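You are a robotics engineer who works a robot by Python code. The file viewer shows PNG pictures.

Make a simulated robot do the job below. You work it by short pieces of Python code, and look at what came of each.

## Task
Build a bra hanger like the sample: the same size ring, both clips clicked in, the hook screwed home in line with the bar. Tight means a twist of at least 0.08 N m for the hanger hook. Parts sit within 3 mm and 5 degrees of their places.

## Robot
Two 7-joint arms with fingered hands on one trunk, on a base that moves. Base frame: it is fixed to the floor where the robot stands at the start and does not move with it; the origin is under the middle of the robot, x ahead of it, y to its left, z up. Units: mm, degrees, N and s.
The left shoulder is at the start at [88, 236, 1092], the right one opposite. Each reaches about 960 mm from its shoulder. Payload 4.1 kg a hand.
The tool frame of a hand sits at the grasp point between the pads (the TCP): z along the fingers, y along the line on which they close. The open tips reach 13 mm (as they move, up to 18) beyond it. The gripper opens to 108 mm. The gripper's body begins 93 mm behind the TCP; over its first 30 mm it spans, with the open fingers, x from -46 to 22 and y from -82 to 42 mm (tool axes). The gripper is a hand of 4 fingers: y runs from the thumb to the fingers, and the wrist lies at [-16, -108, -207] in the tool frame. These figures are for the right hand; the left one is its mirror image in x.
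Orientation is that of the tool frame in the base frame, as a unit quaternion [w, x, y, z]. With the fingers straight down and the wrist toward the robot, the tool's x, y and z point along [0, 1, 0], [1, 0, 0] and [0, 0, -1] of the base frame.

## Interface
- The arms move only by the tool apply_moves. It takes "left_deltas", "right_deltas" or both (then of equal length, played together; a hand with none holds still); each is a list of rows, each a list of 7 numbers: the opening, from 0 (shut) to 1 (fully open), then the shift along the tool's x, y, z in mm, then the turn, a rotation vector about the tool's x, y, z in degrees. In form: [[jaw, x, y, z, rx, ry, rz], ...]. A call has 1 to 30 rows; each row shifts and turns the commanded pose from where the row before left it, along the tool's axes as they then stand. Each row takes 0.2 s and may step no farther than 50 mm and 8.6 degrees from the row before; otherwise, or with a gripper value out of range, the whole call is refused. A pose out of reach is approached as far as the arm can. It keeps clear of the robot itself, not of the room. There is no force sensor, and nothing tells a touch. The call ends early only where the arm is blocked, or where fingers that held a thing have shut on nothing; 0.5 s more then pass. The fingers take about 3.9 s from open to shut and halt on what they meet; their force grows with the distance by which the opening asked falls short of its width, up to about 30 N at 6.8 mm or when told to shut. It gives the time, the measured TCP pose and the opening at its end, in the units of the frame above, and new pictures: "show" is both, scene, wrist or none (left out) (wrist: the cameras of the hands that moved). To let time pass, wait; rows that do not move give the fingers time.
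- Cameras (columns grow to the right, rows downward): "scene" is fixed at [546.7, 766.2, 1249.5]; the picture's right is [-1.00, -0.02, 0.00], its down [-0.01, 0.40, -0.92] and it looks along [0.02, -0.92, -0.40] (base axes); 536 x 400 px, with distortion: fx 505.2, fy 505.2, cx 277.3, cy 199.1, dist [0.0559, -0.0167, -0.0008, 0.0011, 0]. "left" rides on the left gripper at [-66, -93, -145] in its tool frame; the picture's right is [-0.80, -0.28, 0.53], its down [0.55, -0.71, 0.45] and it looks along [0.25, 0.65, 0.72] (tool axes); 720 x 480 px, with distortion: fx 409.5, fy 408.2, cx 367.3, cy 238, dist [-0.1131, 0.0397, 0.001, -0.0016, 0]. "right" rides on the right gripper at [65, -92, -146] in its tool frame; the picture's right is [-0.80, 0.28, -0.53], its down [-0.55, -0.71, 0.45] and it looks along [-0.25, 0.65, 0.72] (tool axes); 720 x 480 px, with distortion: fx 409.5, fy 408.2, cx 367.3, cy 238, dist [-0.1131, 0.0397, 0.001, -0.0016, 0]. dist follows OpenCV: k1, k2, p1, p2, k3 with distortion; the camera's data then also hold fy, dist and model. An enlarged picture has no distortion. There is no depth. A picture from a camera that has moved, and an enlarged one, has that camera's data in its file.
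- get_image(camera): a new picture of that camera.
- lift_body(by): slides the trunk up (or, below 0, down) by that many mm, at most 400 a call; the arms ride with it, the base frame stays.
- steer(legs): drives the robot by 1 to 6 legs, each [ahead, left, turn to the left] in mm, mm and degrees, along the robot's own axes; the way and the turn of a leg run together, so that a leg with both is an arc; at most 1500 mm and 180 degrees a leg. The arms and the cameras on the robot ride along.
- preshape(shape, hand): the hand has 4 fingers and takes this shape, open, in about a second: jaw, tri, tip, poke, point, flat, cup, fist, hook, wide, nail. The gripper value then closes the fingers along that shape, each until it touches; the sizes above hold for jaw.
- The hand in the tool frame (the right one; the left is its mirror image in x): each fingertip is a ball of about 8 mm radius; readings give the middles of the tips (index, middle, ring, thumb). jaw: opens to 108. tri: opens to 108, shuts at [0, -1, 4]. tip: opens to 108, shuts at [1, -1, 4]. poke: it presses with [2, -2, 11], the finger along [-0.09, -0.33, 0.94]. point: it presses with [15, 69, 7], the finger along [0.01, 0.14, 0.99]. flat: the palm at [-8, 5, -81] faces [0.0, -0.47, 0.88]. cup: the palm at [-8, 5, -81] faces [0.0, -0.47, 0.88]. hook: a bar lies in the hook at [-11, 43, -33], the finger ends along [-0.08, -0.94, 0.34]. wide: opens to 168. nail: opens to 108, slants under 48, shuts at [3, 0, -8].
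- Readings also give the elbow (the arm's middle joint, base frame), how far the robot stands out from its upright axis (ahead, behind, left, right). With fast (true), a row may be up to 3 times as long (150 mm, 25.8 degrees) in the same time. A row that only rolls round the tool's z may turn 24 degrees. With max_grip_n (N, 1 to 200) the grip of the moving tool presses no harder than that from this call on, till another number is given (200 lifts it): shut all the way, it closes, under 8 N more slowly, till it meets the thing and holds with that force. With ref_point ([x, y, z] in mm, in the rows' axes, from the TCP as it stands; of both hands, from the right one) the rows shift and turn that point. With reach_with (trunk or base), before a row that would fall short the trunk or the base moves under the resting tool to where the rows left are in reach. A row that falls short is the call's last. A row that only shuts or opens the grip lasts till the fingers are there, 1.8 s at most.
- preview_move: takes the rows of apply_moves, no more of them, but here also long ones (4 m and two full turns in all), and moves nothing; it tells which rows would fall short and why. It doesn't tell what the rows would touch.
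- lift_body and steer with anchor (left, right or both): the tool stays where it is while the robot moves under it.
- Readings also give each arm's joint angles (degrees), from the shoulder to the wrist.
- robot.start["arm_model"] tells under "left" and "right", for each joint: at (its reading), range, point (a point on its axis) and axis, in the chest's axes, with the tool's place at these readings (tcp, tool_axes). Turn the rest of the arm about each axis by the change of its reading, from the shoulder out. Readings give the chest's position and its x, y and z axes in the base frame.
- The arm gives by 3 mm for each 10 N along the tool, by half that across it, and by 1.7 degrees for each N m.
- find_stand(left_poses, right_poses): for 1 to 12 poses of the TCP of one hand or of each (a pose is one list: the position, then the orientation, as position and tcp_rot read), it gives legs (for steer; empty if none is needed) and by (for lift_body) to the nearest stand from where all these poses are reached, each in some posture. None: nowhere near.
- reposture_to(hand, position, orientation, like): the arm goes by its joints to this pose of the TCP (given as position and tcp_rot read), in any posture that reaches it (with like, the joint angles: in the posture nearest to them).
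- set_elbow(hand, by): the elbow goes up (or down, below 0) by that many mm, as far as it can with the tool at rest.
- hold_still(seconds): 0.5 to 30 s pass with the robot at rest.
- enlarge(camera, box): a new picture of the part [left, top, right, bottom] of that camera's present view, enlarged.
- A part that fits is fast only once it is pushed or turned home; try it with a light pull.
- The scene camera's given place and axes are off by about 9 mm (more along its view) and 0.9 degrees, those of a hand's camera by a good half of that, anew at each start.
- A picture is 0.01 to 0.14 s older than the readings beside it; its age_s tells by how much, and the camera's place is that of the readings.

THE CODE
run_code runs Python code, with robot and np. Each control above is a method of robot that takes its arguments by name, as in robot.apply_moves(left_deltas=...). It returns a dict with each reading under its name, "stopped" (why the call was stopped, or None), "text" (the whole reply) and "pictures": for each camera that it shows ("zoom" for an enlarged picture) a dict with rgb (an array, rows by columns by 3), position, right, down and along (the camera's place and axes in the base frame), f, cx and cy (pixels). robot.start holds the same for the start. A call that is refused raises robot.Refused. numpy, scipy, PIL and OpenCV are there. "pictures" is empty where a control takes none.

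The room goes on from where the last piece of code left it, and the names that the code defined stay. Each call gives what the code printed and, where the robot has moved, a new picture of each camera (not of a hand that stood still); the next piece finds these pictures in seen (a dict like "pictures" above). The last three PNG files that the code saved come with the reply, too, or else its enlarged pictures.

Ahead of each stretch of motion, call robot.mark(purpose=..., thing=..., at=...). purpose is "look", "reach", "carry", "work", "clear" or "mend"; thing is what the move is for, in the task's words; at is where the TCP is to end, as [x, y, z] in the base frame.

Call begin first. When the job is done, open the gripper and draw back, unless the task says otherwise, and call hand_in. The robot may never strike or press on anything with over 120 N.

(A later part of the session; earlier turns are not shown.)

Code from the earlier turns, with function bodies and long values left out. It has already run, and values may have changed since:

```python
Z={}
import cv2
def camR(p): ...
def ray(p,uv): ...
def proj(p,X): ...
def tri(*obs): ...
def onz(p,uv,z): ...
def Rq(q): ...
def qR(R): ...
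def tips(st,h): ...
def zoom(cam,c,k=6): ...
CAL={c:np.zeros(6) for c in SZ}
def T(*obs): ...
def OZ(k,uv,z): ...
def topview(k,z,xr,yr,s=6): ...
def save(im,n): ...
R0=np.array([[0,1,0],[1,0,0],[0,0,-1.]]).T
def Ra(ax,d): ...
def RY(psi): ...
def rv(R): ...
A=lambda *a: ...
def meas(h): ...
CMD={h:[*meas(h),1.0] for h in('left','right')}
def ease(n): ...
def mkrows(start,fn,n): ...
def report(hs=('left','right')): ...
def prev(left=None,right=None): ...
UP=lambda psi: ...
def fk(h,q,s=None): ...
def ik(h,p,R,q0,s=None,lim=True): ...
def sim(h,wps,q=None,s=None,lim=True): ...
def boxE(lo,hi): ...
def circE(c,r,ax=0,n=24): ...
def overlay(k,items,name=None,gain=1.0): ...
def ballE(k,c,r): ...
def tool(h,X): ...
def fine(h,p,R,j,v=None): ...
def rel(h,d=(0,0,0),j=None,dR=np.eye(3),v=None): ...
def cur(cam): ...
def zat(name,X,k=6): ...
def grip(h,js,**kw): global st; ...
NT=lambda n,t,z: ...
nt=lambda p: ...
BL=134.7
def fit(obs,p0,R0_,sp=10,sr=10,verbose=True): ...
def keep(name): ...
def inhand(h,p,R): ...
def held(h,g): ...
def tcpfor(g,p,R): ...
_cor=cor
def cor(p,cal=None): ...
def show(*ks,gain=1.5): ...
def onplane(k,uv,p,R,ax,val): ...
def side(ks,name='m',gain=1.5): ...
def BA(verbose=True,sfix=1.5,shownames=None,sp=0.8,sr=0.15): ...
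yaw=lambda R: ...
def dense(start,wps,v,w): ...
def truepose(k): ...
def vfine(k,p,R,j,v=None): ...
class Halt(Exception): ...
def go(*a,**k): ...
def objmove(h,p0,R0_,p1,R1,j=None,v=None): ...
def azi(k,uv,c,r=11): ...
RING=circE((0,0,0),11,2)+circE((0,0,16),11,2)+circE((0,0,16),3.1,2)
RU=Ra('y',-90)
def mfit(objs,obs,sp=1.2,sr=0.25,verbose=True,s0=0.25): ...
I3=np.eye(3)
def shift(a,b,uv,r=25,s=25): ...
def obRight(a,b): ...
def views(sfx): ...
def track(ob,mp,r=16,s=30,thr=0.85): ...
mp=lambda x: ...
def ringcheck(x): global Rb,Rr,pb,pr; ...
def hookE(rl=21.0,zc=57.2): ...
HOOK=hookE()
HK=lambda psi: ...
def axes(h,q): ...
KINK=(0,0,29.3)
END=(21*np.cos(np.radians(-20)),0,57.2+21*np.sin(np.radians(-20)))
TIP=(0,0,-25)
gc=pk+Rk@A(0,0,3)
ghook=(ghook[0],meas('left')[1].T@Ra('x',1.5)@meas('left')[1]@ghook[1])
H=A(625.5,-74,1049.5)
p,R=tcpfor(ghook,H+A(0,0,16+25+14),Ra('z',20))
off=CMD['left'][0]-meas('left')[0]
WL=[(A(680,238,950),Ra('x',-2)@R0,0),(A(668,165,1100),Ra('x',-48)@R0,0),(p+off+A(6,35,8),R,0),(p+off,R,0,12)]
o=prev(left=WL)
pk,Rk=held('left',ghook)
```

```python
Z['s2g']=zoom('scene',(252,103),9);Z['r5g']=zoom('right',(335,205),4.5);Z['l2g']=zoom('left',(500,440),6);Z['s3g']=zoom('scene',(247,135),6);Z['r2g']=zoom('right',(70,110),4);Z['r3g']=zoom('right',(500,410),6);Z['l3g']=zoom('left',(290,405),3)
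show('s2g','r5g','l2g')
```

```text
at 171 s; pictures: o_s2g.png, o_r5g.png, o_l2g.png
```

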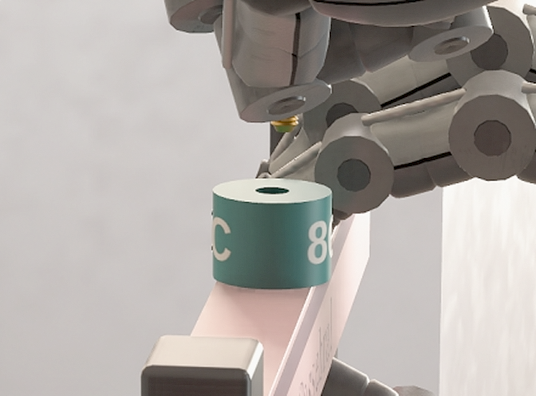

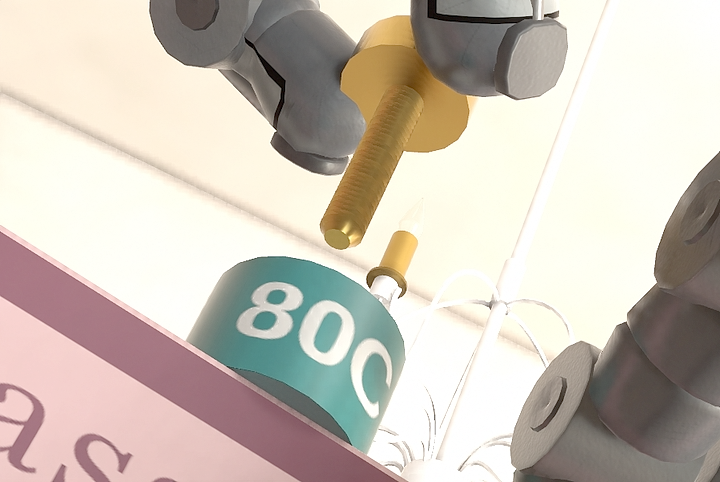

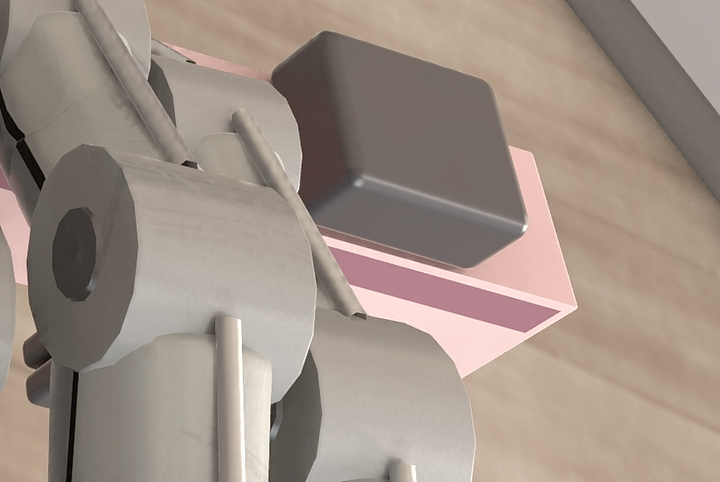

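```python
show('s3g','l3g','r2g')
```

```text
at 171 s; pictures: o_s3g.png, o_l3g.png, o_r2g.png
```

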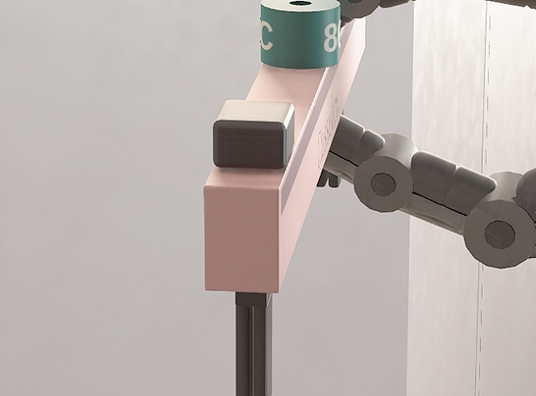

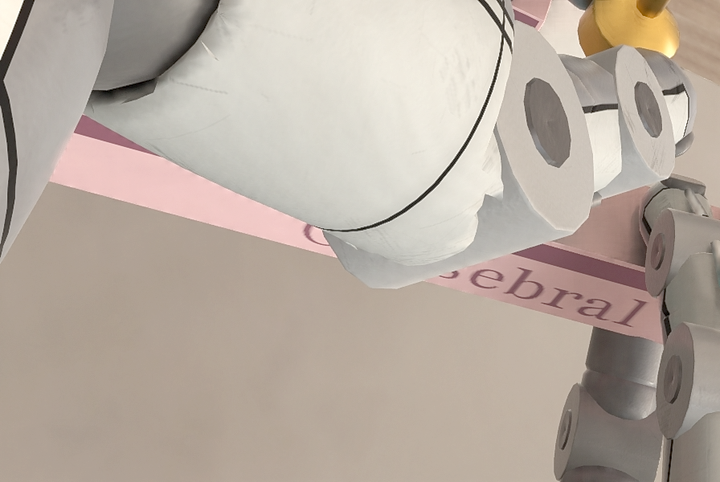

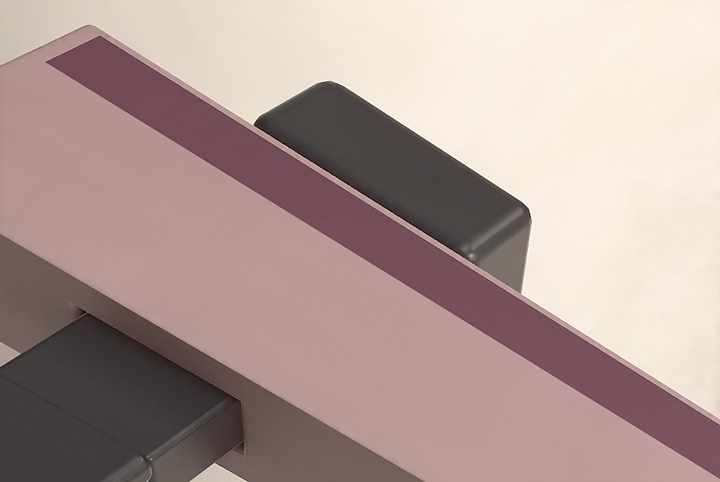

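```python
def obRightT(x):
    o=track([('bar','rY',(72,24),(0,BL,9)),('bar','rY',(232,463),(-26,100.3,-4.6)),('bar','rZ',(511,292),(-26,-BL,9)),('bar','rZ',(355,314),(-26,-BL,-9)),('bar','rZ',(510,18),(0,-BL,9))],{'rY':'r2'+x,'rZ':'r3'+x},r=22,s=50,thr=0.8)
    return o
# loop vertices from the earlier views
ob=obRightT('g')+[('bar','r5g',(0,224),(0,BL,9),(0,0,9)),('bar','r5g',(407,481),(0,BL,9),(0,0,9)),('bar','l2g',(533,151),(0,-BL,-9)),('bar','l2g',(578,307),(0,-BL,9)),('bar','l3g',(52,181),(-26,0,9),(-26,50,9)),('bar','l3g',(660,344),(-26,0,9),(-26,50,9)),
('bar','s3g',(203,185),(0,BL,-9)),('bar','s3g',(279,189),(0,BL,9)),('bar','s3g',(205,291),(-26,BL,-9)),('bar','s3g',(279,293),(-26,BL,9)),
('ring','s2g',(272,190),(0,0,16)),('ring','s2g',(212,240),'cyl',11),('ring','s2g',(332,240),'cyl',11),('ring','s2g',(272,289),'c',0,11),('ring','r5g',(204,305),'cyl',11),('ring','r5g',(387,405),'cyl',11),('ring','r5g',(278,256),'c',16,11),('ring','r5g',(385,305),'c',16,11),('ring','r5g',(290,386),'c',0,11),
('k','s2g',(285,129),TIP),('k','r5g',(337,239),TIP),('k','r5g',(405,98),(0,0,0)),('k','r5g',(341,80),'c',0,8),('k','r5g',(468,118),'c',0,8),('k','r5g',(425,152),'c',0,8),('k','l1g',(351,235),KINK),('k','l1g',(368,92),END),('k','l1g',(310,294),(0,0,10)),('k','s1g',(222,102),END),('k','r4g',(353,186),END)]
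O=mfit({'bar':(H,RU,10,10),'ring':(H,I3,10,A(1,1,.1)),'k':(pk,Rk,5,5)},ob);pb,Rb=O['bar'];pr,Rr=O['ring'];pk,Rk=O['k']
print('ring rel',pr-pb,'tip rel ring top',pk+Rk@TIP-(pr+Rr@A(0,0,16)),'tip rel hole',pk+Rk@TIP-pb,'bar up',Rb[:,0])
for k in('l1g','r4g','s1g'):overlay(k,[(RING,pr,Rr),(HOOK,pk,Rk)],gain=1.2)
obg=ob
```

```text
bar p [ 626.41  -74.53 1052.28] rot [ 0.59  0.6  -0.47] z axis [-1.    0.01  0.01] sd [0.57 0.97 0.61 0.12 0.34 0.12]
ring p [ 625.18  -75.09 1052.27] rot [ 0.1  -0.19 -0.  ] z axis [-0. -0.  1.] sd [0.58 0.91 0.59 0.91 0.74 0.1 ]
k p [ 622.96  -73.48 1105.1 ] rot [ 0.19  0.09 19.25] z axis [ 0. -0.  1.] sd [0.57 0.87 0.57 0.47 0.24 1.31]
left [-0.88 -0.41 -0.45 -0.22  0.15 -0.2 ]
right [-0.66  0.61 -0.75 -0.04 -0.09 -0.12]
scene [-0.02 -0.23  0.17  0.   -0.    0.  ]
res [-0.11  0.11 -0.16  0.08 -0.24 -0.32 -0.16 -0.12  0.33  0.44 -0.02  0.03 -0.06  0.04  0.18  0.03 -0.01  0.03  0.05  0.2  -0.11 -0.29  0.04 -0.08  0.12 -0.08
  0.01  0.    0.06  0.18 -0.1  -0.04 -0.14 -0.09  0.04 -0.08 -0.27 -0.13  0.17 -0.13 -0.05 -0.04 -0.05 -0.06  0.22  0.19 -0.01 -0.29  0.16 -0.05 -0.25  0.28
  0.22  0.09  0.32]
ring rel [-1.23 -0.56 -0.01] tip rel ring top [-2.22  1.72 11.83] tip rel hole [-3.5   1.13 27.82] bar up [ 0.01 -0.01  1.  ]
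at 171 s; pictures: o_l1g.png, o_r4g.png, o_s1g.png
```

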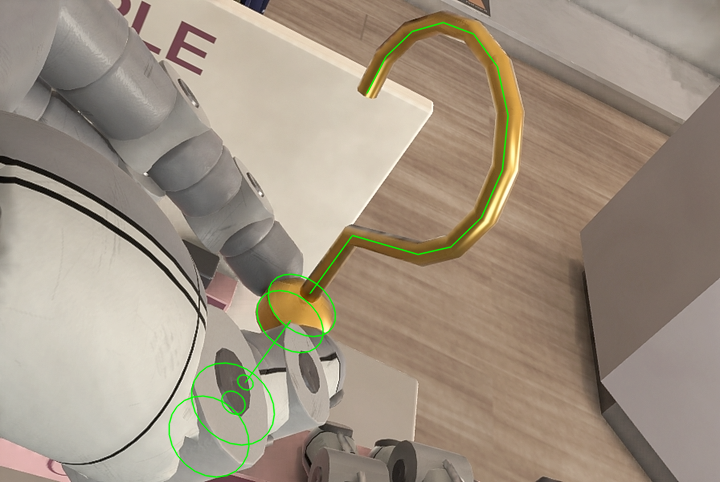

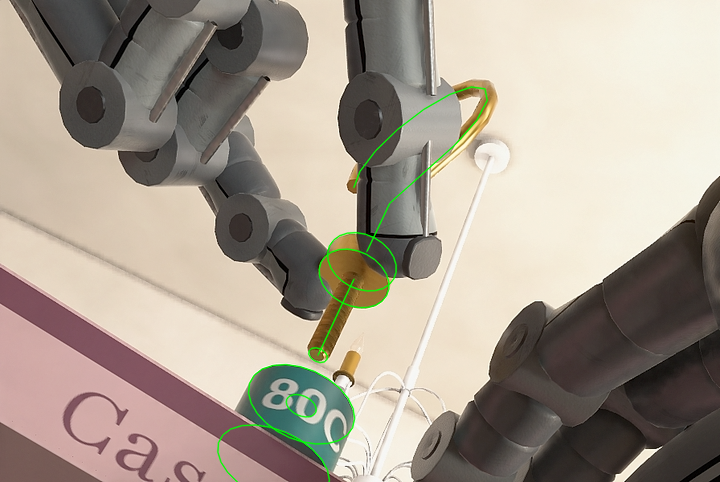

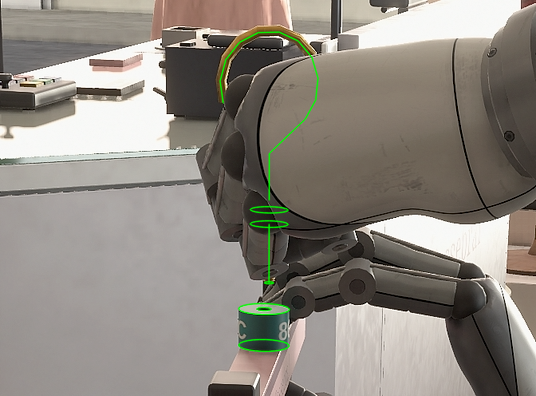

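```python
pk0=held('left',ghook)[0]
VS={'l1':('left',(410,295),2.2),'r4':('right',tuple(proj(_cor(cur('right'),CAL),pk0+A(0,0,12))),2.5),'s1':('scene',tuple(proj(_cor(cur('scene'),CAL),pk0+A(0,0,10))),3.8),'s2':('scene',(252,103),9),'r5':('right',(335,205),4.5),'l2':('left',(500,440),6),'s3':('scene',(247,135),6),'r2':('right',(70,110),4),'r3':('right',(500,410),6),'l3':('left',(290,405),3),'s4':('scene',(250,42),9)}
def take(x,ks=None):
    for k in ks or VS: Z[k+x]=zoom(*VS[k])
take('h')
def reuv(a,b,uv): o,d=ray(Z[a],uv);return tuple(proj(Z[b],o+300*d))
obh=[(o[0],o[1][:-1]+'h',reuv(o[1],o[1][:-1]+'h',o[2]))+tuple(o[3:]) for o in obg]
for X in (END,(0,0,78.2),(14.85,0,72.05)): obh.append(('k','s4h',tuple(proj(cor(Z['s4h']),pk+Rk@X)),X))
go(left=[rel('left',(2.3,-1.7,-5)),rel('left',(2.3,-1.7,-10))],v=2.5)
take('i');show('r5i','s2i','s4i')
def refit(ob,a,b,s=75,drop=lambda o:False,extra=[],thr=0.85,ringz=False):
    global pb,Rb,pr,Rr,pk,Rk
    o2=track([o for o in ob if not drop(o)],{k+a:k+b for k in VS},r=18,s=s,thr=thr)+extra
    O=mfit({'bar':(pb,Rb,10,10),'ring':(pr,I3,10,A(1,1,.1)),'k':(pk,Rk,20,A(5,5,200))},o2);pb,Rb=O['bar'];pr,Rr=O['ring'];pk,Rk=O['k']
    print([(o[0],o[1]) for o in o2])
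    print('ring rel',pr-pb,'tip rel ring top',pk+Rk@TIP-(pr+Rr@A(0,0,16)),'tip rel hole',pk+Rk@TIP-pb,'bar up',Rb[:,0]);return o2
obi=refit(obh,'h','i',drop=lambda o:o[0]=='k' and o[3]==TIP)
```

```text
left at [ 623.5  -70.8 1099.1] err [ 2.16 -1.86  0.52] rot err [ 0.17 -0.05  0.13] w 12.0 tips [[-0.6, 13.6, 4.7], [8.7, -2.2, -63.0], [27.0, -5.7, -71.1], [-0.5, -12.8, 2.5]] q [35.5, 19.2, -48.8, 119.1, -1.8, -71.0, 113.8]
t 172.6 stopped None
lost ('ring', 's2h', (np.float64(271.99999999999875), np.float64(190.00000000000148))) 0.7866877
lost ('ring', 'r5h', (np.float64(278.00000000000057), np.float64(255.99999999999997))) 0.81185913
lost ('k', 'r5h', (np.float64(405.0000000000003), np.float64(98.00000000000034))) 0.83545464
lost ('k', 'r5h', (np.float64(341.0000000000007), np.float64(79.99999999999977))) 0.8409224
lost ('k', 's1h', (np.float64(224.30008844032815), np.float64(102.57671418166706))) 0.43082872
lost ('k', 's4h', (np.float64(192.2952870938032), np.float64(245.38632444298742))) 0.45044145
lost ('k', 's4h', (np.float64(301.91733101753334), np.float64(75.93261424254047))) 0.6347844
bar p [ 625.74  -75.71 1052.84] rot [ 0.73  0.6  -0.69] z axis [-1.    0.01  0.01] sd [0.58 0.99 0.61 0.13 0.35 0.13]
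ring p [ 625.08  -75.77 1053.22] rot [-0.05 -0.23 -0.  ] z axis [-0.  0.  1.] sd [0.59 0.94 0.62 0.96 0.87 0.1 ]
k p [ 616.56  -80.32 1099.96] rot [-9.33  8.49  3.49] z axis [0.14 0.17 0.98] sd [0.67 0.9  0.6  0.95 0.52 1.67]
left [ 1.16  2.16  0.96  0.    0.33 -0.08]
right [-2.9   0.58 -0.95  0.1   0.81 -0.26]
scene [ 0.1  -0.56 -0.2   0.03 -0.   -0.02]
res [-0.12 -0.07 -0.03  0.22 -0.11 -0.49 -0.06 -0.19  0.51  0.62 -0.3  -0.14  0.09  0.04 -0.58  0.15  0.12  0.33 -0.03 -0.31  0.13  0.04  0.22 -0.01  0.13  0.12
  0.01 -0.06 -0.09  0.1  -0.07  1.9  -0.47 -0.64 -0.74 -1.11 -0.95  1.87  2.34  1.51 -0.08 -0.41 -0.19]
[('bar', 'r2i'), ('bar', 'r2i'), ('bar', 'r3i'), ('bar', 'r3i'), ('bar', 'r3i'), ('bar', 'l2i'), ('bar', 'l2i'), ('bar', 'l3i'), ('bar', 'l3i'), ('bar', 's3i'), ('bar', 's3i'), ('bar', 's3i'), ('bar', 's3i'), ('ring', 's2i'), ('ring', 's2i'), ('ring', 's2i'), ('ring', 'r5i'), ('ring', 'r5i'), ('ring', 'r5i'), ('ring', 'r5i'), ('k', 'r5i'), ('k', 'r5i'), ('k', 'l1i'), ('k', 'l1i'), ('k', 'l1i'), ('k', 'r4i'), ('k', 's4i')]
ring rel [-0.66 -0.06  0.39] tip rel ring top [-12.    -8.72   6.34] tip rel hole [-12.73  -8.77  22.72] bar up [ 0.01 -0.01  1.  ]
at 173 s; pictures: scene, left, o_r5i.png, o_s2i.png, o_s4i.png
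```

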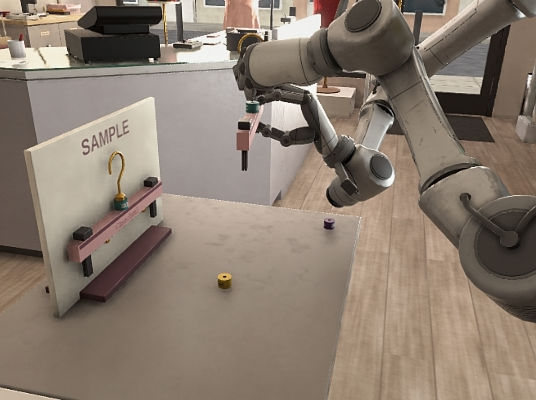

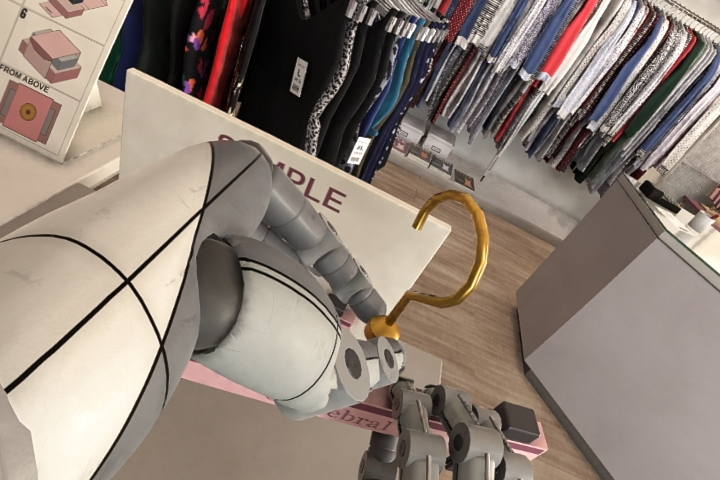

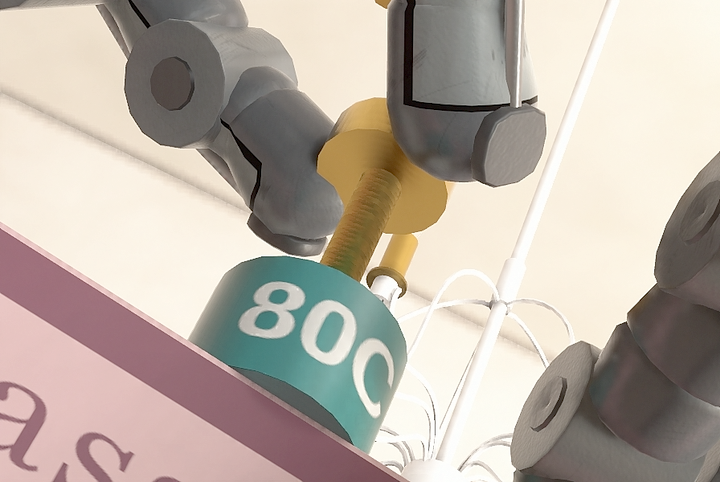

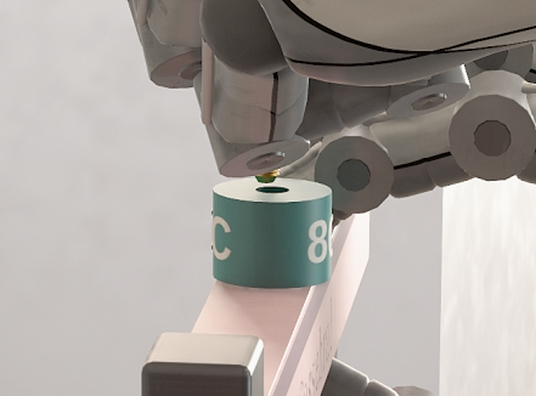

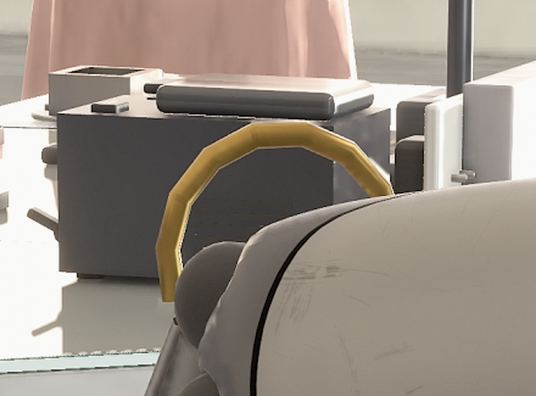

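```python
Rk0=Ra('z',19.25)
base=[o for o in obi if o[0]=='bar' and o[1]!='l3i']+[('bar','r5i',(0,222),(0,BL,9),(0,0,9)),('bar','r5i',(407,481),(0,BL,9),(0,0,9))]
ob=base+[('ring','s2i',(272.5,189.5),(0,0,16)),('ring','s2i',(212,240),'cyl',11),('ring','s2i',(332.5,240),'cyl',11),('ring','s2i',(272,288),'c',0,11),('ring','r5i',(206,305),'cyl',11),('ring','r5i',(389,405),'cyl',11),('ring','r5i',(280,256),'c',16,11),('ring','r5i',(386,305),'c',16,11),('ring','r5i',(290,386),'c',0,11),
('k','s2i',(267,181),TIP),('k','r5i',(382,181),(0,0,0)),('k','r5i',(317,163),'c',0,8),('k','r5i',(448,201),'c',0,8),('k','r5i',(404,235),'c',0,8),('k','r5i',(321,261),'cyl',2.5),('k','r5i',(362,281),'cyl',2.5),('k','s4i',(172,301),END),('k','s4i',(281,133),(0,0,77.9))]+[o for o in obi if o[1]=='l1i']
def fit3(ob,pk0,Rk0):
    global pb,Rb,pr,Rr,pk,Rk
    O=mfit({'bar':(pb,Rb,10,10),'ring':(pr,I3,10,A(1,1,.1)),'k':(pk0,Rk0,10,A(3,3,20))},ob);pb,Rb=O['bar'];pr,Rr=O['ring'];pk,Rk=O['k']
    print('ring rel',pr-pb,'tip rel ring top',pk+Rk@TIP-(pr+Rr@A(0,0,16)),'tip rel hole',pk+Rk@TIP-pb,'bar up',Rb[:,0]*57.3,'hook up',Rk[:,2]*57.3)
fit3(ob,A(625,-75,1095),Rk0);obi=ob
```

```text
bar p [ 626.25  -73.98 1052.67] rot [ 0.77  0.55 -0.44] z axis [-1.    0.01  0.01] sd [0.58 0.96 0.61 0.12 0.36 0.12]
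ring p [ 625.02  -74.73 1052.61] rot [ 0.17 -0.34  0.  ] z axis [-0.01 -0.    1.  ] sd [0.58 0.9  0.59 0.91 0.74 0.1 ]
k p [ 626.27  -75.65 1095.31] rot [ 0.86  0.42 18.14] z axis [ 0.01 -0.01  1.  ] sd [0.58 0.87 0.57 0.55 0.2  1.43]
left [-0.74 -0.62 -0.61 -0.12  0.13 -0.04]
right [-1.07  0.83 -1.06  0.19 -0.03 -0.07]
scene [ 0.02 -0.29  0.21  0.01 -0.   -0.  ]
res [-0.05  0.2  -0.25  0.   -0.33 -0.41 -0.25 -0.15  0.53  0.59 -0.11 -0.    0.24  0.06  0.01  0.24 -0.07 -0.41  0.01  0.02  0.16 -0.04  0.01  0.07  0.01 -0.06
  0.12  0.2  -0.13 -0.03 -0.1  -0.02  0.06 -0.12 -0.03 -0.33  0.14  0.11  0.18 -0.03  0.14 -0.04  0.11  0.09  0.04 -0.08  0.35  0.13 -0.02 -0.01  0.21 -0.27
 -0.27]
ring rel [-1.23 -0.76 -0.06] tip rel ring top [ 1.11 -0.53  1.7 ] tip rel hole [-0.21 -1.33 17.64] bar up [ 0.55 -0.78 57.29] hook up [ 0.55 -0.78 57.29]
at 173 s; pictures: none, as the robot has not moved
```

```python
go(left=[rel('left',(-0.8,0.8,-1.2))],n=2)
take('j');show('r5j','s2j')
def refit(ob,a,b,s=30,drop=lambda o:False,extra=[],thr=0.8):
    o2=track([o for o in ob if not drop(o)],{k+a:k+b for k in VS},r=14,s=s,thr=thr)+extra
    fit3(o2,pk,Rk);return o2
obj=refit(obi,'i','j',drop=lambda o:o[0]=='k' and o[3]==TIP)
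```

```text
left at [ 623.4  -68.5 1098.4] err [ 2.86 -0.36  1.02] rot err [ 0.13 -0.1   0.08] w 12.0 tips [[-0.6, 13.6, 4.7], [8.7, -2.2, -63.0], [27.0, -5.7, -71.1], [-0.5, -12.8, 2.5]] q [35.2, 19.4, -48.7, 119.3, -1.9, -70.9, 113.7]
t 173.5 stopped None
lost ('ring', 's2i', (272.5, 189.5)) 0.72397506
lost ('k', 'r5i', (404, 235)) 0.7082706
lost ('k', 'r5i', (362, 281)) 0.49253768
bar p [ 626.28  -74.64 1052.42] rot [ 0.8   0.59 -0.5 ] z axis [-1.    0.01  0.01] sd [0.59 1.02 0.62 0.13 0.36 0.13]
ring p [ 625.2   -75.42 1052.5 ] rot [ 0.15 -0.44 -0.  ] z axis [-0.01 -0.    1.  ] sd [0.59 0.95 0.63 0.96 0.83 0.1 ]
k p [ 625.49  -74.54 1094.06] rot [ 0.6   0.54 17.82] z axis [ 0.01 -0.01  1.  ] sd [0.66 0.92 0.57 0.69 0.37 1.57]
left [-0.01  0.01 -0.39 -0.17  0.21 -0.08]
right [-0.69  1.09 -1.02  0.1  -0.01 -0.11]
scene [-0.03 -0.25 -0.04  0.01 -0.   -0.  ]
res [-0.04  0.18 -0.23 -0.02 -0.33 -0.42 -0.23 -0.17  0.55  0.58 -0.1  -0.02  0.22  0.06  0.05  0.26 -0.1  -0.41  0.01  0.04  0.14 -0.06  0.12  0.22 -0.11 -0.03
 -0.09 -0.02  0.02 -0.13 -0.01 -0.01  0.17  0.01 -0.   -0.16  0.3   0.17 -0.29  0.1  -0.03 -0.04  0.23 -0.17 -0.24]
ring rel [-1.08 -0.79  0.08] tip rel ring top [0.14 1.15 0.56] tip rel hole [-1.06  0.32 16.65] bar up [ 0.58 -0.8  57.29] hook up [ 0.63 -0.51 57.29]
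at 174 s; pictures: scene, o_r5j.png, o_s2j.png
```

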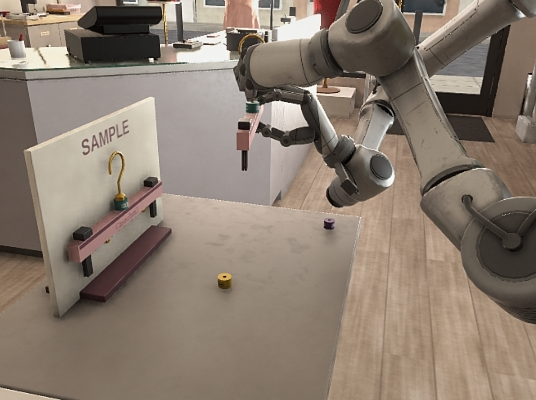

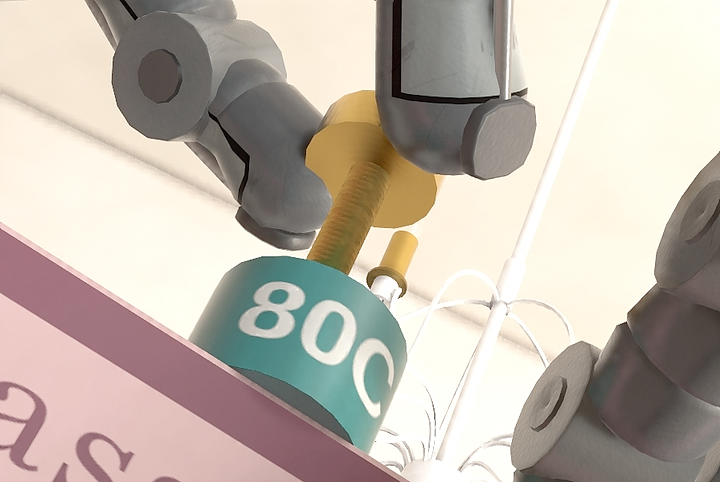

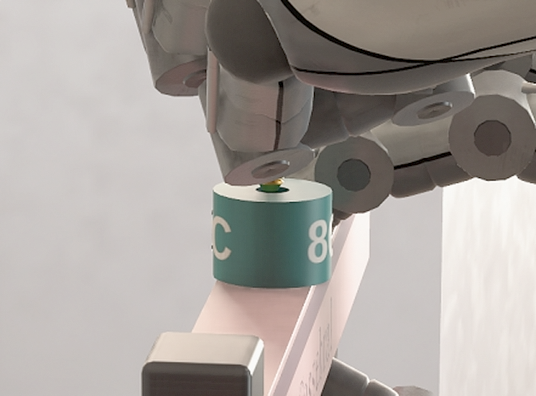

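```python
go(left=[rel('left',(0,-0.5,-0.7)),rel('left',(0,-0.5,-3))],v=1.2)
take('k');show('r5k','s2k')
obk=refit(obj,'j','k',s=35)
```

```text
left at [ 623.5  -71.6 1094.1] err [ 2.96 -2.96 -0.28] rot err [ 0.06 -0.1   0.25] w 11.0 tips [[-0.6, 13.6, 4.7], [8.7, -2.2, -63.0], [27.0, -5.7, -71.1], [-0.5, -12.8, 2.5]] q [34.8, 19.2, -48.9, 119.0, -2.4, -70.5, 113.7]
t 174.8 stopped None
lost ('ring', 'r5j', (np.float64(280.20901611447334), np.float64(255.66129824519157))) 0.55893105
lost ('k', 'r5j', (np.float64(307.13223934173584), np.float64(257.63000336289406))) 0.59304535
bar p [ 626.17  -75.13 1052.41] rot [ 0.63  0.44 -0.4 ] z axis [-1.    0.01  0.01] sd [0.59 1.03 0.62 0.13 0.36 0.13]
ring p [ 625.14  -75.82 1052.44] rot [ 0.11 -0.41  0.  ] z axis [-0.01 -0.    1.  ] sd [0.59 0.97 0.63 0.97 0.86 0.1 ]
k p [ 625.02  -76.51 1089.87] rot [ 2.1   0.78 20.11] z axis [ 0.02 -0.03  1.  ] sd [0.66 0.93 0.58 0.9  0.38 1.82]
left [-0.52 -0.06 -0.15 -0.14  0.09 -0.  ]
right [-0.33  1.32 -0.79  0.1   0.01 -0.18]
scene [ 0.02 -0.29 -0.07  0.01 -0.   -0.  ]
res [-0.06  0.15 -0.18  0.03 -0.28 -0.31 -0.14 -0.14  0.39  0.44 -0.1  -0.03  0.19  0.09  0.02  0.23 -0.02 -0.42 -0.05  0.03  0.14 -0.02  0.13  0.2  -0.07 -0.04
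 -0.08  0.03 -0.12 -0.05 -0.06  0.21 -0.03 -0.39  0.47  0.36 -0.42  0.29 -0.05 -0.11  0.27 -0.3  -0.28]
ring rel [-1.04 -0.69  0.03] tip rel ring top [-0.49  0.17 -3.56] tip rel hole [-1.65 -0.55 12.48] bar up [ 0.44 -0.63 57.29] hook up [ 1.13 -1.92 57.26]
at 175 s; pictures: scene, left, o_r5k.png, o_s2k.png
```

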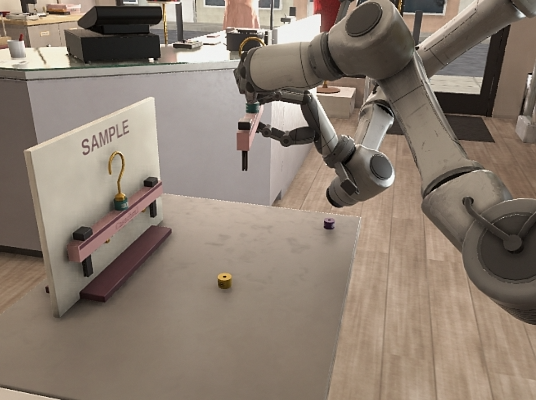

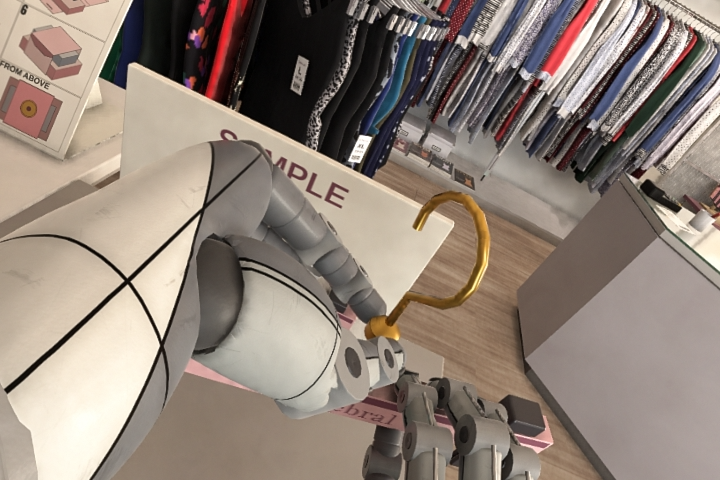

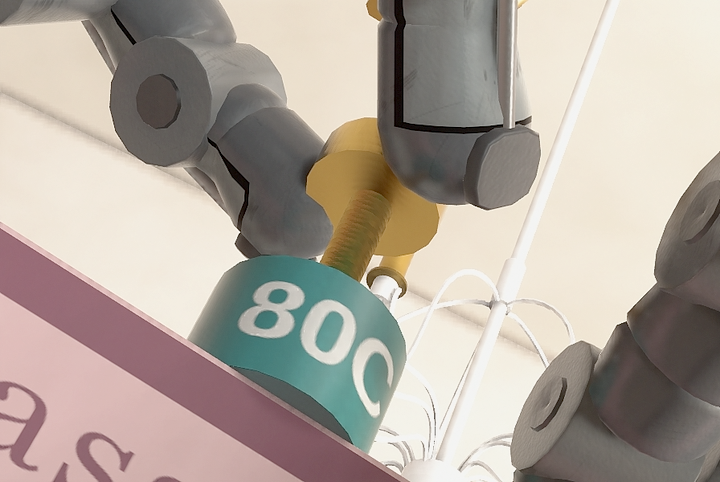

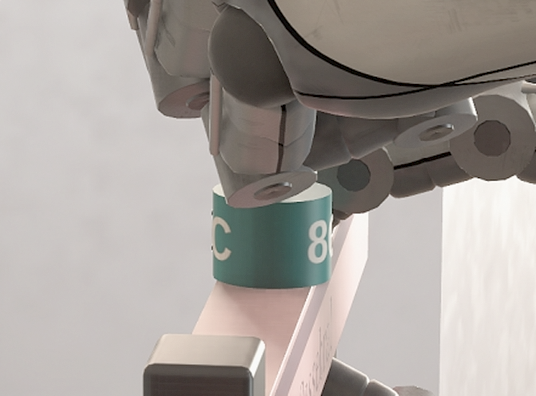

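```python
go(left=[rel('left',(0.4,0.3,-6)),rel('left',(1.2,0.9,-10.3))],v=2)
take('m');show('r5m','s4m','s3m')
```

```text
left at [ 625.6  -68.8 1084.6] err [ 3.86 -1.06  0.52] rot err [ 0.06 -0.1   0.25] w 11.7 tips [[-0.6, 13.6, 4.7], [8.7, -2.2, -63.0], [27.0, -5.7, -71.1], [-0.5, -12.8, 2.5]] q [34.3, 19.7, -49.6, 117.9, -3.0, -68.7, 114.4]
t 176.7 stopped None
at 177 s; pictures: scene, left, o_r5m.png, o_s4m.png, o_s3m.png
```

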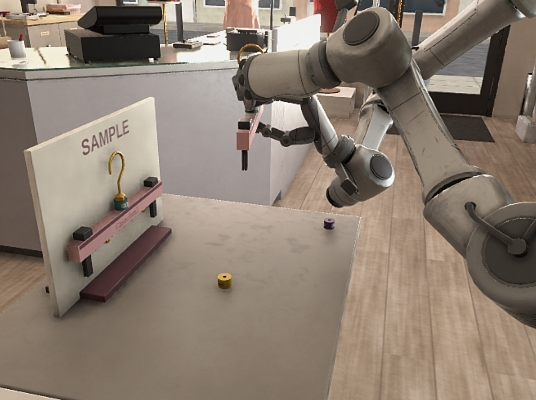

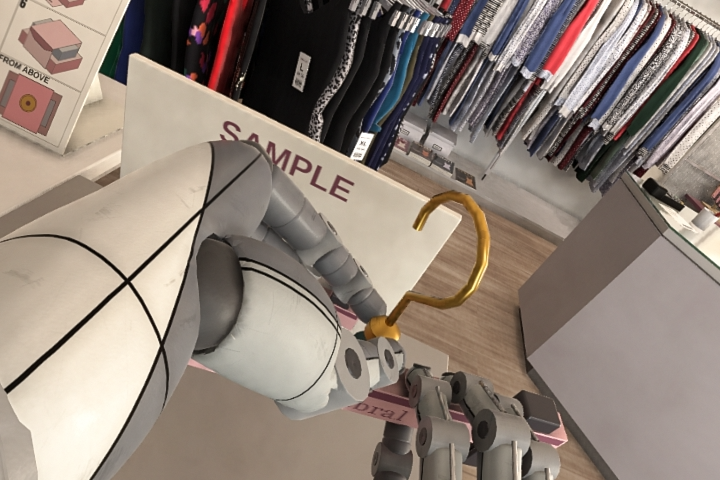

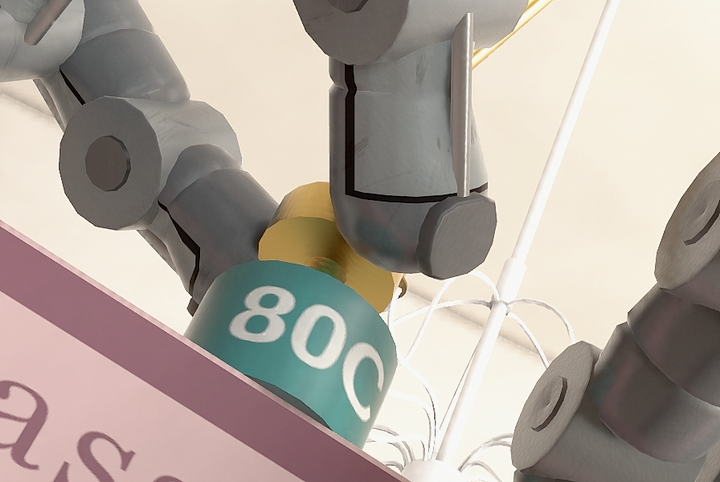

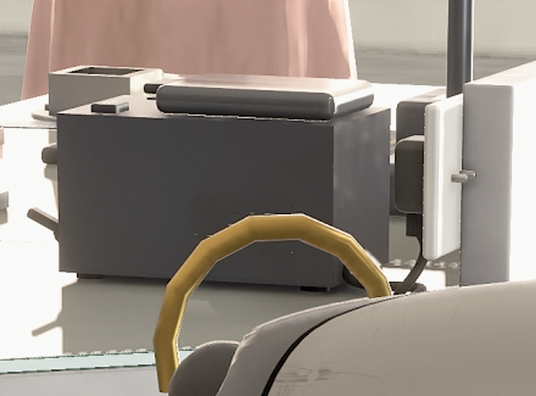

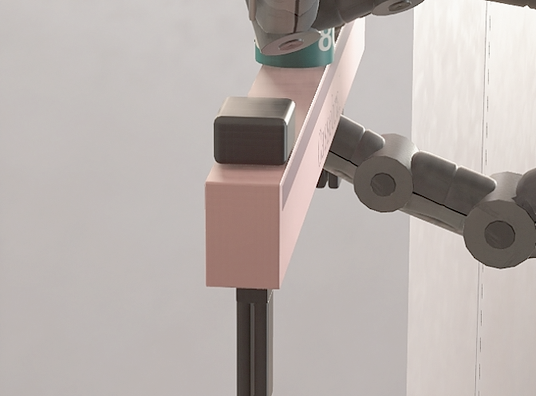

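```python
barob=[o for o in obi if o[0]=='bar' and o[1]!='r5i']
def barobs(x,left=True,s=60): return track([o for o in barob if left or o[1][0]!='l'],{k+'i':k+x for k in VS},r=16,s=s,thr=0.8)
ob=barobs('m',left=False)+[('bar','r5m',(0,221),(0,BL,9),(0,0,9)),('bar','r5m',(407,481),(0,BL,9),(0,0,9)),
('ring','r5m',(198,308),'cyl',11),('ring','r5m',(381,405),'cyl',11),('ring','r5m',(272,260),'c',16,11),('ring','r5m',(376,311),'c',16,11),('ring','r5m',(285,392),'c',0,11),('ring','s3m',(333,50),'cyl',11),('ring','s3m',(255,54),'cyl',11),('ring','s3m',(294,68),'c',0,11),
('k','r5m',(258,252),'c',0,8),('k','r5m',(394,290),'c',0,8),('k','r5m',(300,216),'c',0,8),('k','r5m',(315,182),'c',6,8),('k','s4m',(168,392),END),('k','s4m',(276,224),(0,0,77.9))]+track([o for o in obi if o[1]=='l1i'],{'l1i':'l1m'})
fit3(ob,pk+A(1,1,-10),Ra('z',18.3));obm=ob
```

```text
bar p [ 626.14  -74.65 1053.05] rot [ 0.76  0.76 -0.4 ] z axis [-1.    0.01  0.01] sd [0.67 1.03 0.72 0.23 0.37 0.21]
ring p [ 626.52  -74.77 1052.96] rot [-0.09 -0.11 -0.  ] z axis [-0.  0.  1.] sd [0.6  1.02 0.64 0.96 0.83 0.1 ]
k p [ 627.46  -74.63 1080.16] rot [ 0.32 -0.04 17.9 ] z axis [ 0.   -0.01  1.  ] sd [0.67 1.01 0.59 0.92 0.36 1.85]
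left [-0.61 -0.09  0.41  0.02 -0.11 -0.  ]
right [-0.83  0.69 -0.83  0.17  0.04 -0.18]
scene [ 0.1  -0.33  0.06  0.01  0.01 -0.  ]
res [-0.03  0.16 -0.19  0.05 -0.3  -0.45 -0.26 -0.19  0.6   0.67 -0.06  0.25 -0.13 -0.27  0.04  0.02  0.2  -0.1   0.1   0.14 -0.1  -0.02  0.12  0.03 -0.01 -0.18
 -0.09  0.1   0.11 -0.05 -0.02 -0.13 -0.14 -0.33  0.01  0.44  0.2  -0.03 -0.11  0.08 -0.12 -0.06]
ring rel [ 0.38 -0.12 -0.09] tip rel ring top [  0.96   0.26 -13.8 ] tip rel hole [1.31 0.16 2.11] bar up [ 0.75 -0.77 57.29] hook up [ 0.01 -0.32 57.3 ]
at 177 s; pictures: none, as the robot has not moved
```

```python
go(left=[rel('left',(-0.75,0,-1.5)),rel('left',(-0.75,0,-3.6))],v=1.2)
take('n');show('r5n','s4n','s3n')
obn=refit(obm,'m','n',s=32,drop=lambda o:o[1]=='s4m' and o[3]==END)
```

```text
left at [ 623.8  -68.9 1079.4] err [ 2.81 -1.16 -1.08] rot err [ 0.06 -0.1   0.25] w 11.9 tips [[-0.6, 13.6, 4.7], [8.7, -2.2, -63.0], [27.0, -5.7, -71.1], [-0.5, -12.8, 2.5]] q [33.8, 19.6, -49.7, 117.8, -3.4, -68.3, 114.3]
t 178.2 stopped None
lost ('ring', 'r5m', (376, 311)) 0.7459505
lost ('ring', 's3m', (333, 50)) 0.5836226
lost ('k', 'r5m', (258, 252)) 0.65189207
lost ('k', 'r5m', (394, 290)) 0.6362838
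bar p [ 627.53  -74.11 1052.58] rot [0.73 0.87 0.43] z axis [-1.   -0.01  0.02] sd [0.7  1.05 0.73 0.23 0.37 0.22]
ring p [ 625.78  -72.94 1052.73] rot [ 0.02 -3.51  0.  ] z axis [-0.06 -0.    1.  ] sd [0.64 1.02 0.65 0.99 0.88 0.1 ]
k p [ 625.98  -75.06 1076.59] rot [-0.76  0.36 15.54] z axis [0.   0.01 1.  ] sd [1.29 1.08 0.62 1.03 0.98 2.08]
left [ 0.73 -0.31  0.16  0.04  0.09 -0.02]
right [-1.47  0.61  0.23 -0.06 -0.31  0.14]
scene [ 0.27 -0.06  0.01  0.    0.02  0.  ]
res [-0.05 -0.16  0.03  0.11 -0.25 -0.41 -0.18 -0.23  0.53  0.64 -0.07  0.34 -0.2  -0.36  0.01  0.12  0.16 -0.07 -0.51 -0.1   1.29 -1.08  0.16  0.08  0.04 -0.06
  0.01  0.02  0.06 -0.07 -0.01  0.06 -0.01  0.  ]
ring rel [-1.75  1.17  0.15] tip rel ring top [  1.07  -2.46 -17.11] tip rel hole [-1.66 -1.29 -0.99] bar up [ 0.87 -0.72 57.29] hook up [ 0.26  0.8  57.29]
at 178 s; pictures: scene, left, o_r5n.png, o_s4n.png, o_s3n.png
```

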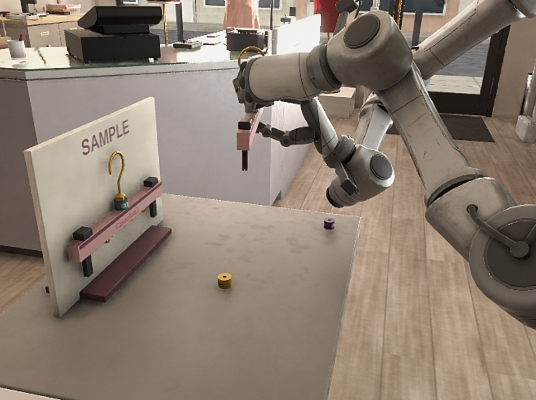

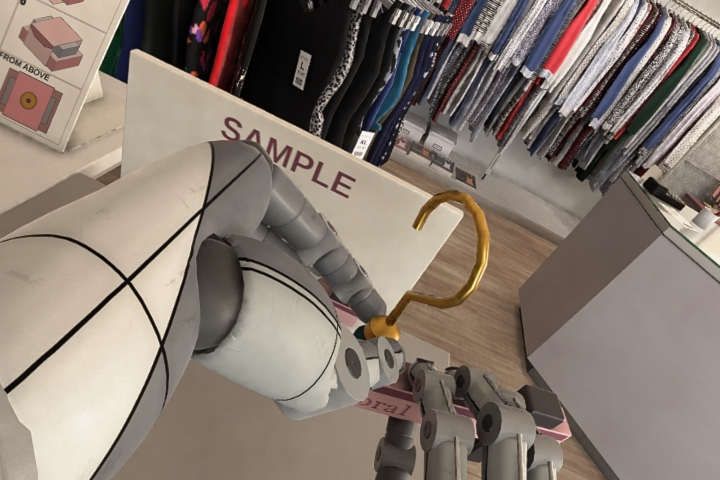

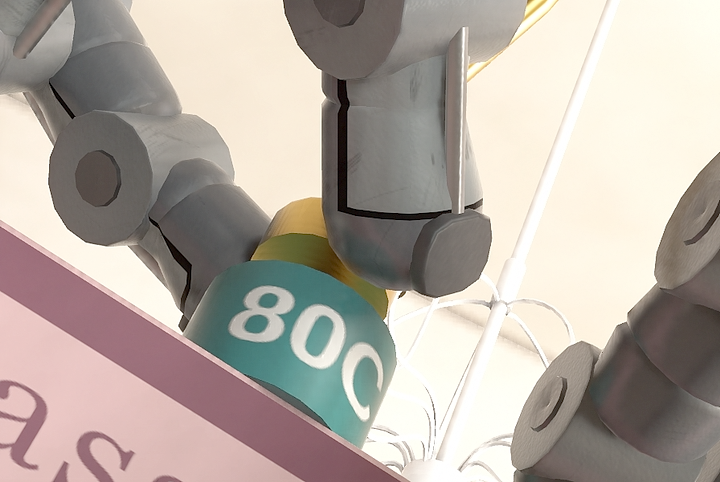

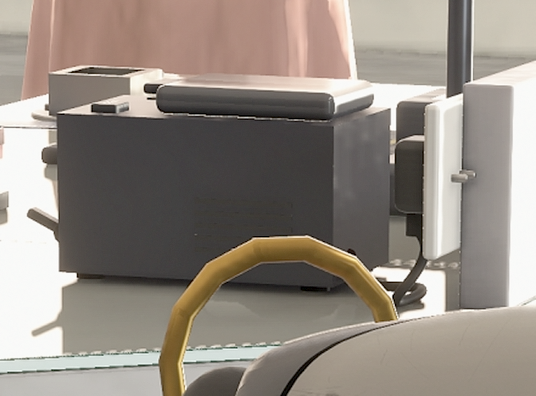

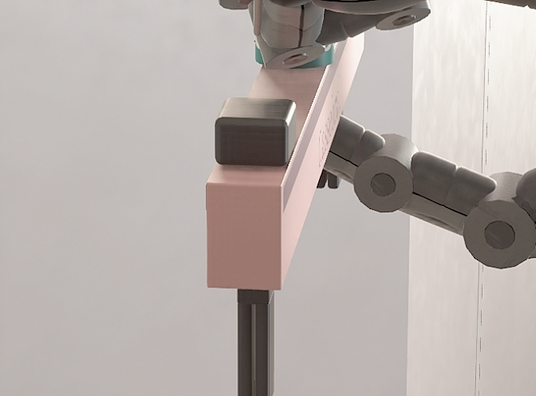

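```python
def gold(k):
    h=cv2.cvtColor(Z[k]['rgb'],cv2.COLOR_RGB2HSV);return ((h[...,0]>12)&(h[...,0]<32)&(h[...,1]>120)&(h[...,2]>35)).astype(np.uint8)
def topof(k):
    m=cv2.morphologyEx(gold(k),cv2.MORPH_OPEN,np.ones((3,3)));ys,xs=np.nonzero(m);y0=ys.min();r=m[y0+70];c=np.nonzero(r)[0]
    return y0,c.min() if len(c) else None
def quick(a,b):
    print('hook top',topof('s4'+a),topof('s4'+b))
    for k,uv in[('s3',(280,288)),('r2',(95,24)),('r3',(511,292)),('r5',(320,338)),('l1',(351,235)),('l1',(368,92))]:print(k,shift(k+a,k+b,uv,18,30)[0]-uv,end='; ')
    print()
quick('m','n')
go(left=[rel('left',(0,0,-1.6))],n=2)
take('o');show('r5o','s3o');quick('n','o')
```

```text
hook top (np.int64(216), np.int64(166)) (np.int64(238), np.int64(173))
s3 [1.3  0.94]; r2 [-3.26 -2.28]; r3 [-2.24 -0.51]; r5 [-0.6  -0.06]; l1 [-0.33 -1.19]; l1 [-0.3  -1.17]; 
left at [ 624.3  -70.1 1078.9] err [ 3.31 -2.36  0.02] rot err [ 0.06 -0.1   0.25] w 11.9 tips [[-0.6, 13.6, 4.7], [8.7, -2.2, -63.0], [27.0, -5.7, -71.1], [-0.5, -12.8, 2.5]] q [33.8, 19.5, -49.8, 117.6, -3.5, -68.2, 114.3]
t 179.1 stopped None
hook top (np.int64(238), np.int64(173)) (np.int64(243), np.int64(172))
s3 [-0.06 -0.07]; r2 [-0.01 -0.01]; r3 [-0.02  0.  ]; r5 [ 0.05 -0.03]; l1 [-0.29 -0.02]; l1 [0.2  0.31];
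at 179 s; pictures: scene, o_r5o.png, o_s3o.png
```

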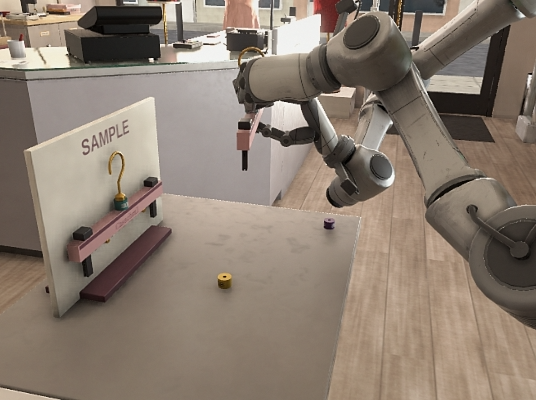

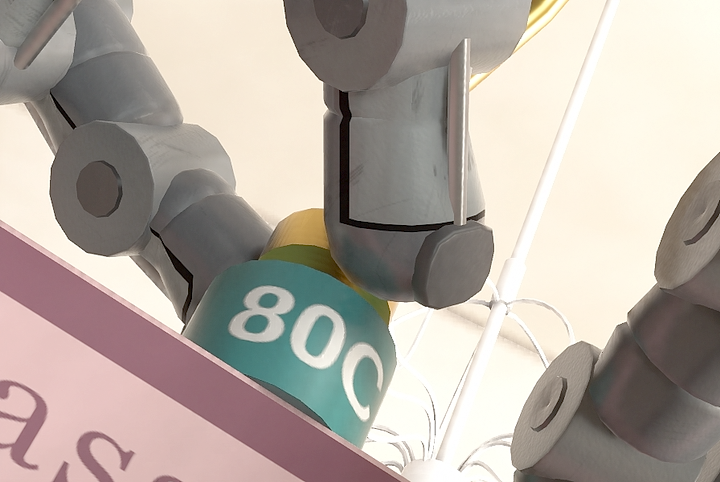

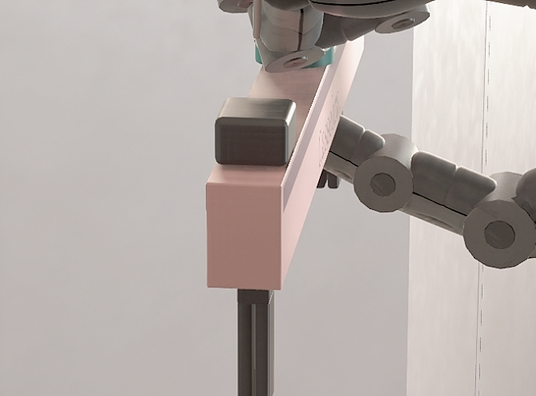

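```python
go(left=[rel('left',(0,0,-1.6))],n=2)
take('p');show('r5p','s3p');quick('o','p')
```

```text
left at [ 622.6  -69.5 1077.1] err [ 1.61 -1.76 -0.18] rot err [ 0.12 -0.02  0.21] w 11.8 tips [[-0.6, 13.6, 4.7], [8.7, -2.2, -63.0], [27.0, -5.7, -71.1], [-0.5, -12.8, 2.5]] q [33.5, 19.5, -49.9, 117.5, -3.8, -67.9, 114.3]
t 180.0 stopped None
hook top (np.int64(243), np.int64(172)) (np.int64(257), np.int64(176))
s3 [ 1.83 -3.82]; r2 [ 9.64 -6.15]; r3 [-1.91  7.38]; r5 [ 4.66 -1.05]; l1 [0.65 0.51]; l1 [2.37 1.23];
at 180 s; pictures: scene, o_r5p.png, o_s3p.png
```

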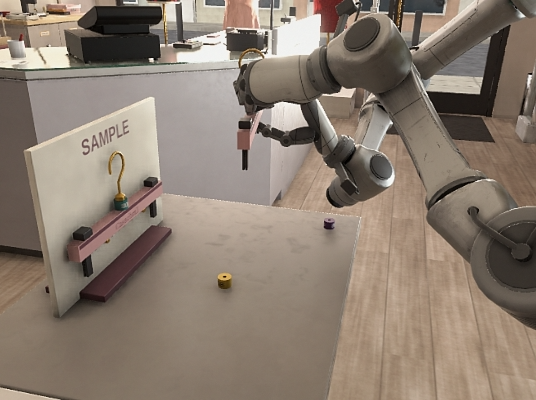

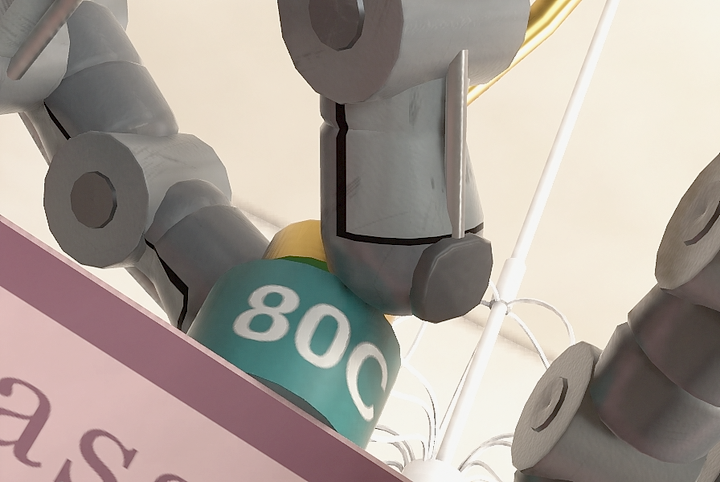

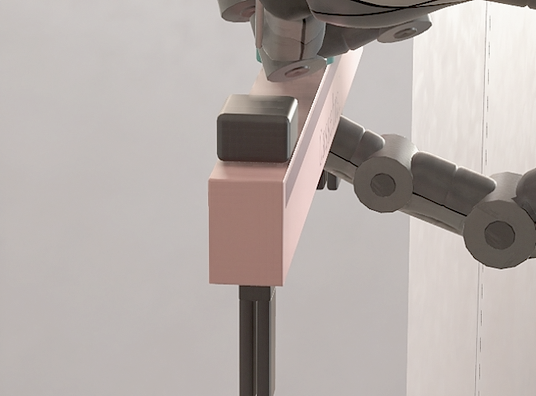

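```python
robot.mark(purpose='reach',thing='hook',at=[627,-75,1153])
grip('left',[0.17,0.28],max_grip_n=3)
take('q');show('r5q','s4q','l1q');quick('p','q')
```

```text
left at [ 622.8  -69.9 1077.2] err [ 1.81 -2.16 -0.08] rot err [0.08 0.   0.09] w 29.0 tips [[-0.4, 22.7, 3.9], [10.0, -3.4, -53.2], [27.5, -8.5, -60.8], [0.3, -23.5, 2.6]] q [33.5, 19.4, -49.9, 117.4, -3.8, -67.9, 114.3]
t 182.1 stopped None
hook top (np.int64(257), np.int64(176)) (np.int64(260), np.int64(173))
s3 [2.1  8.49]; r2 [-21.8    2.02]; r3 [ -3.81 -13.42]; r5 [-6.11  0.87]; l1 [-7.68 -0.64]; l1 [-10.03  -1.08];
at 182 s; pictures: scene, left, o_r5q.png, o_s4q.png, o_l1q.png
```

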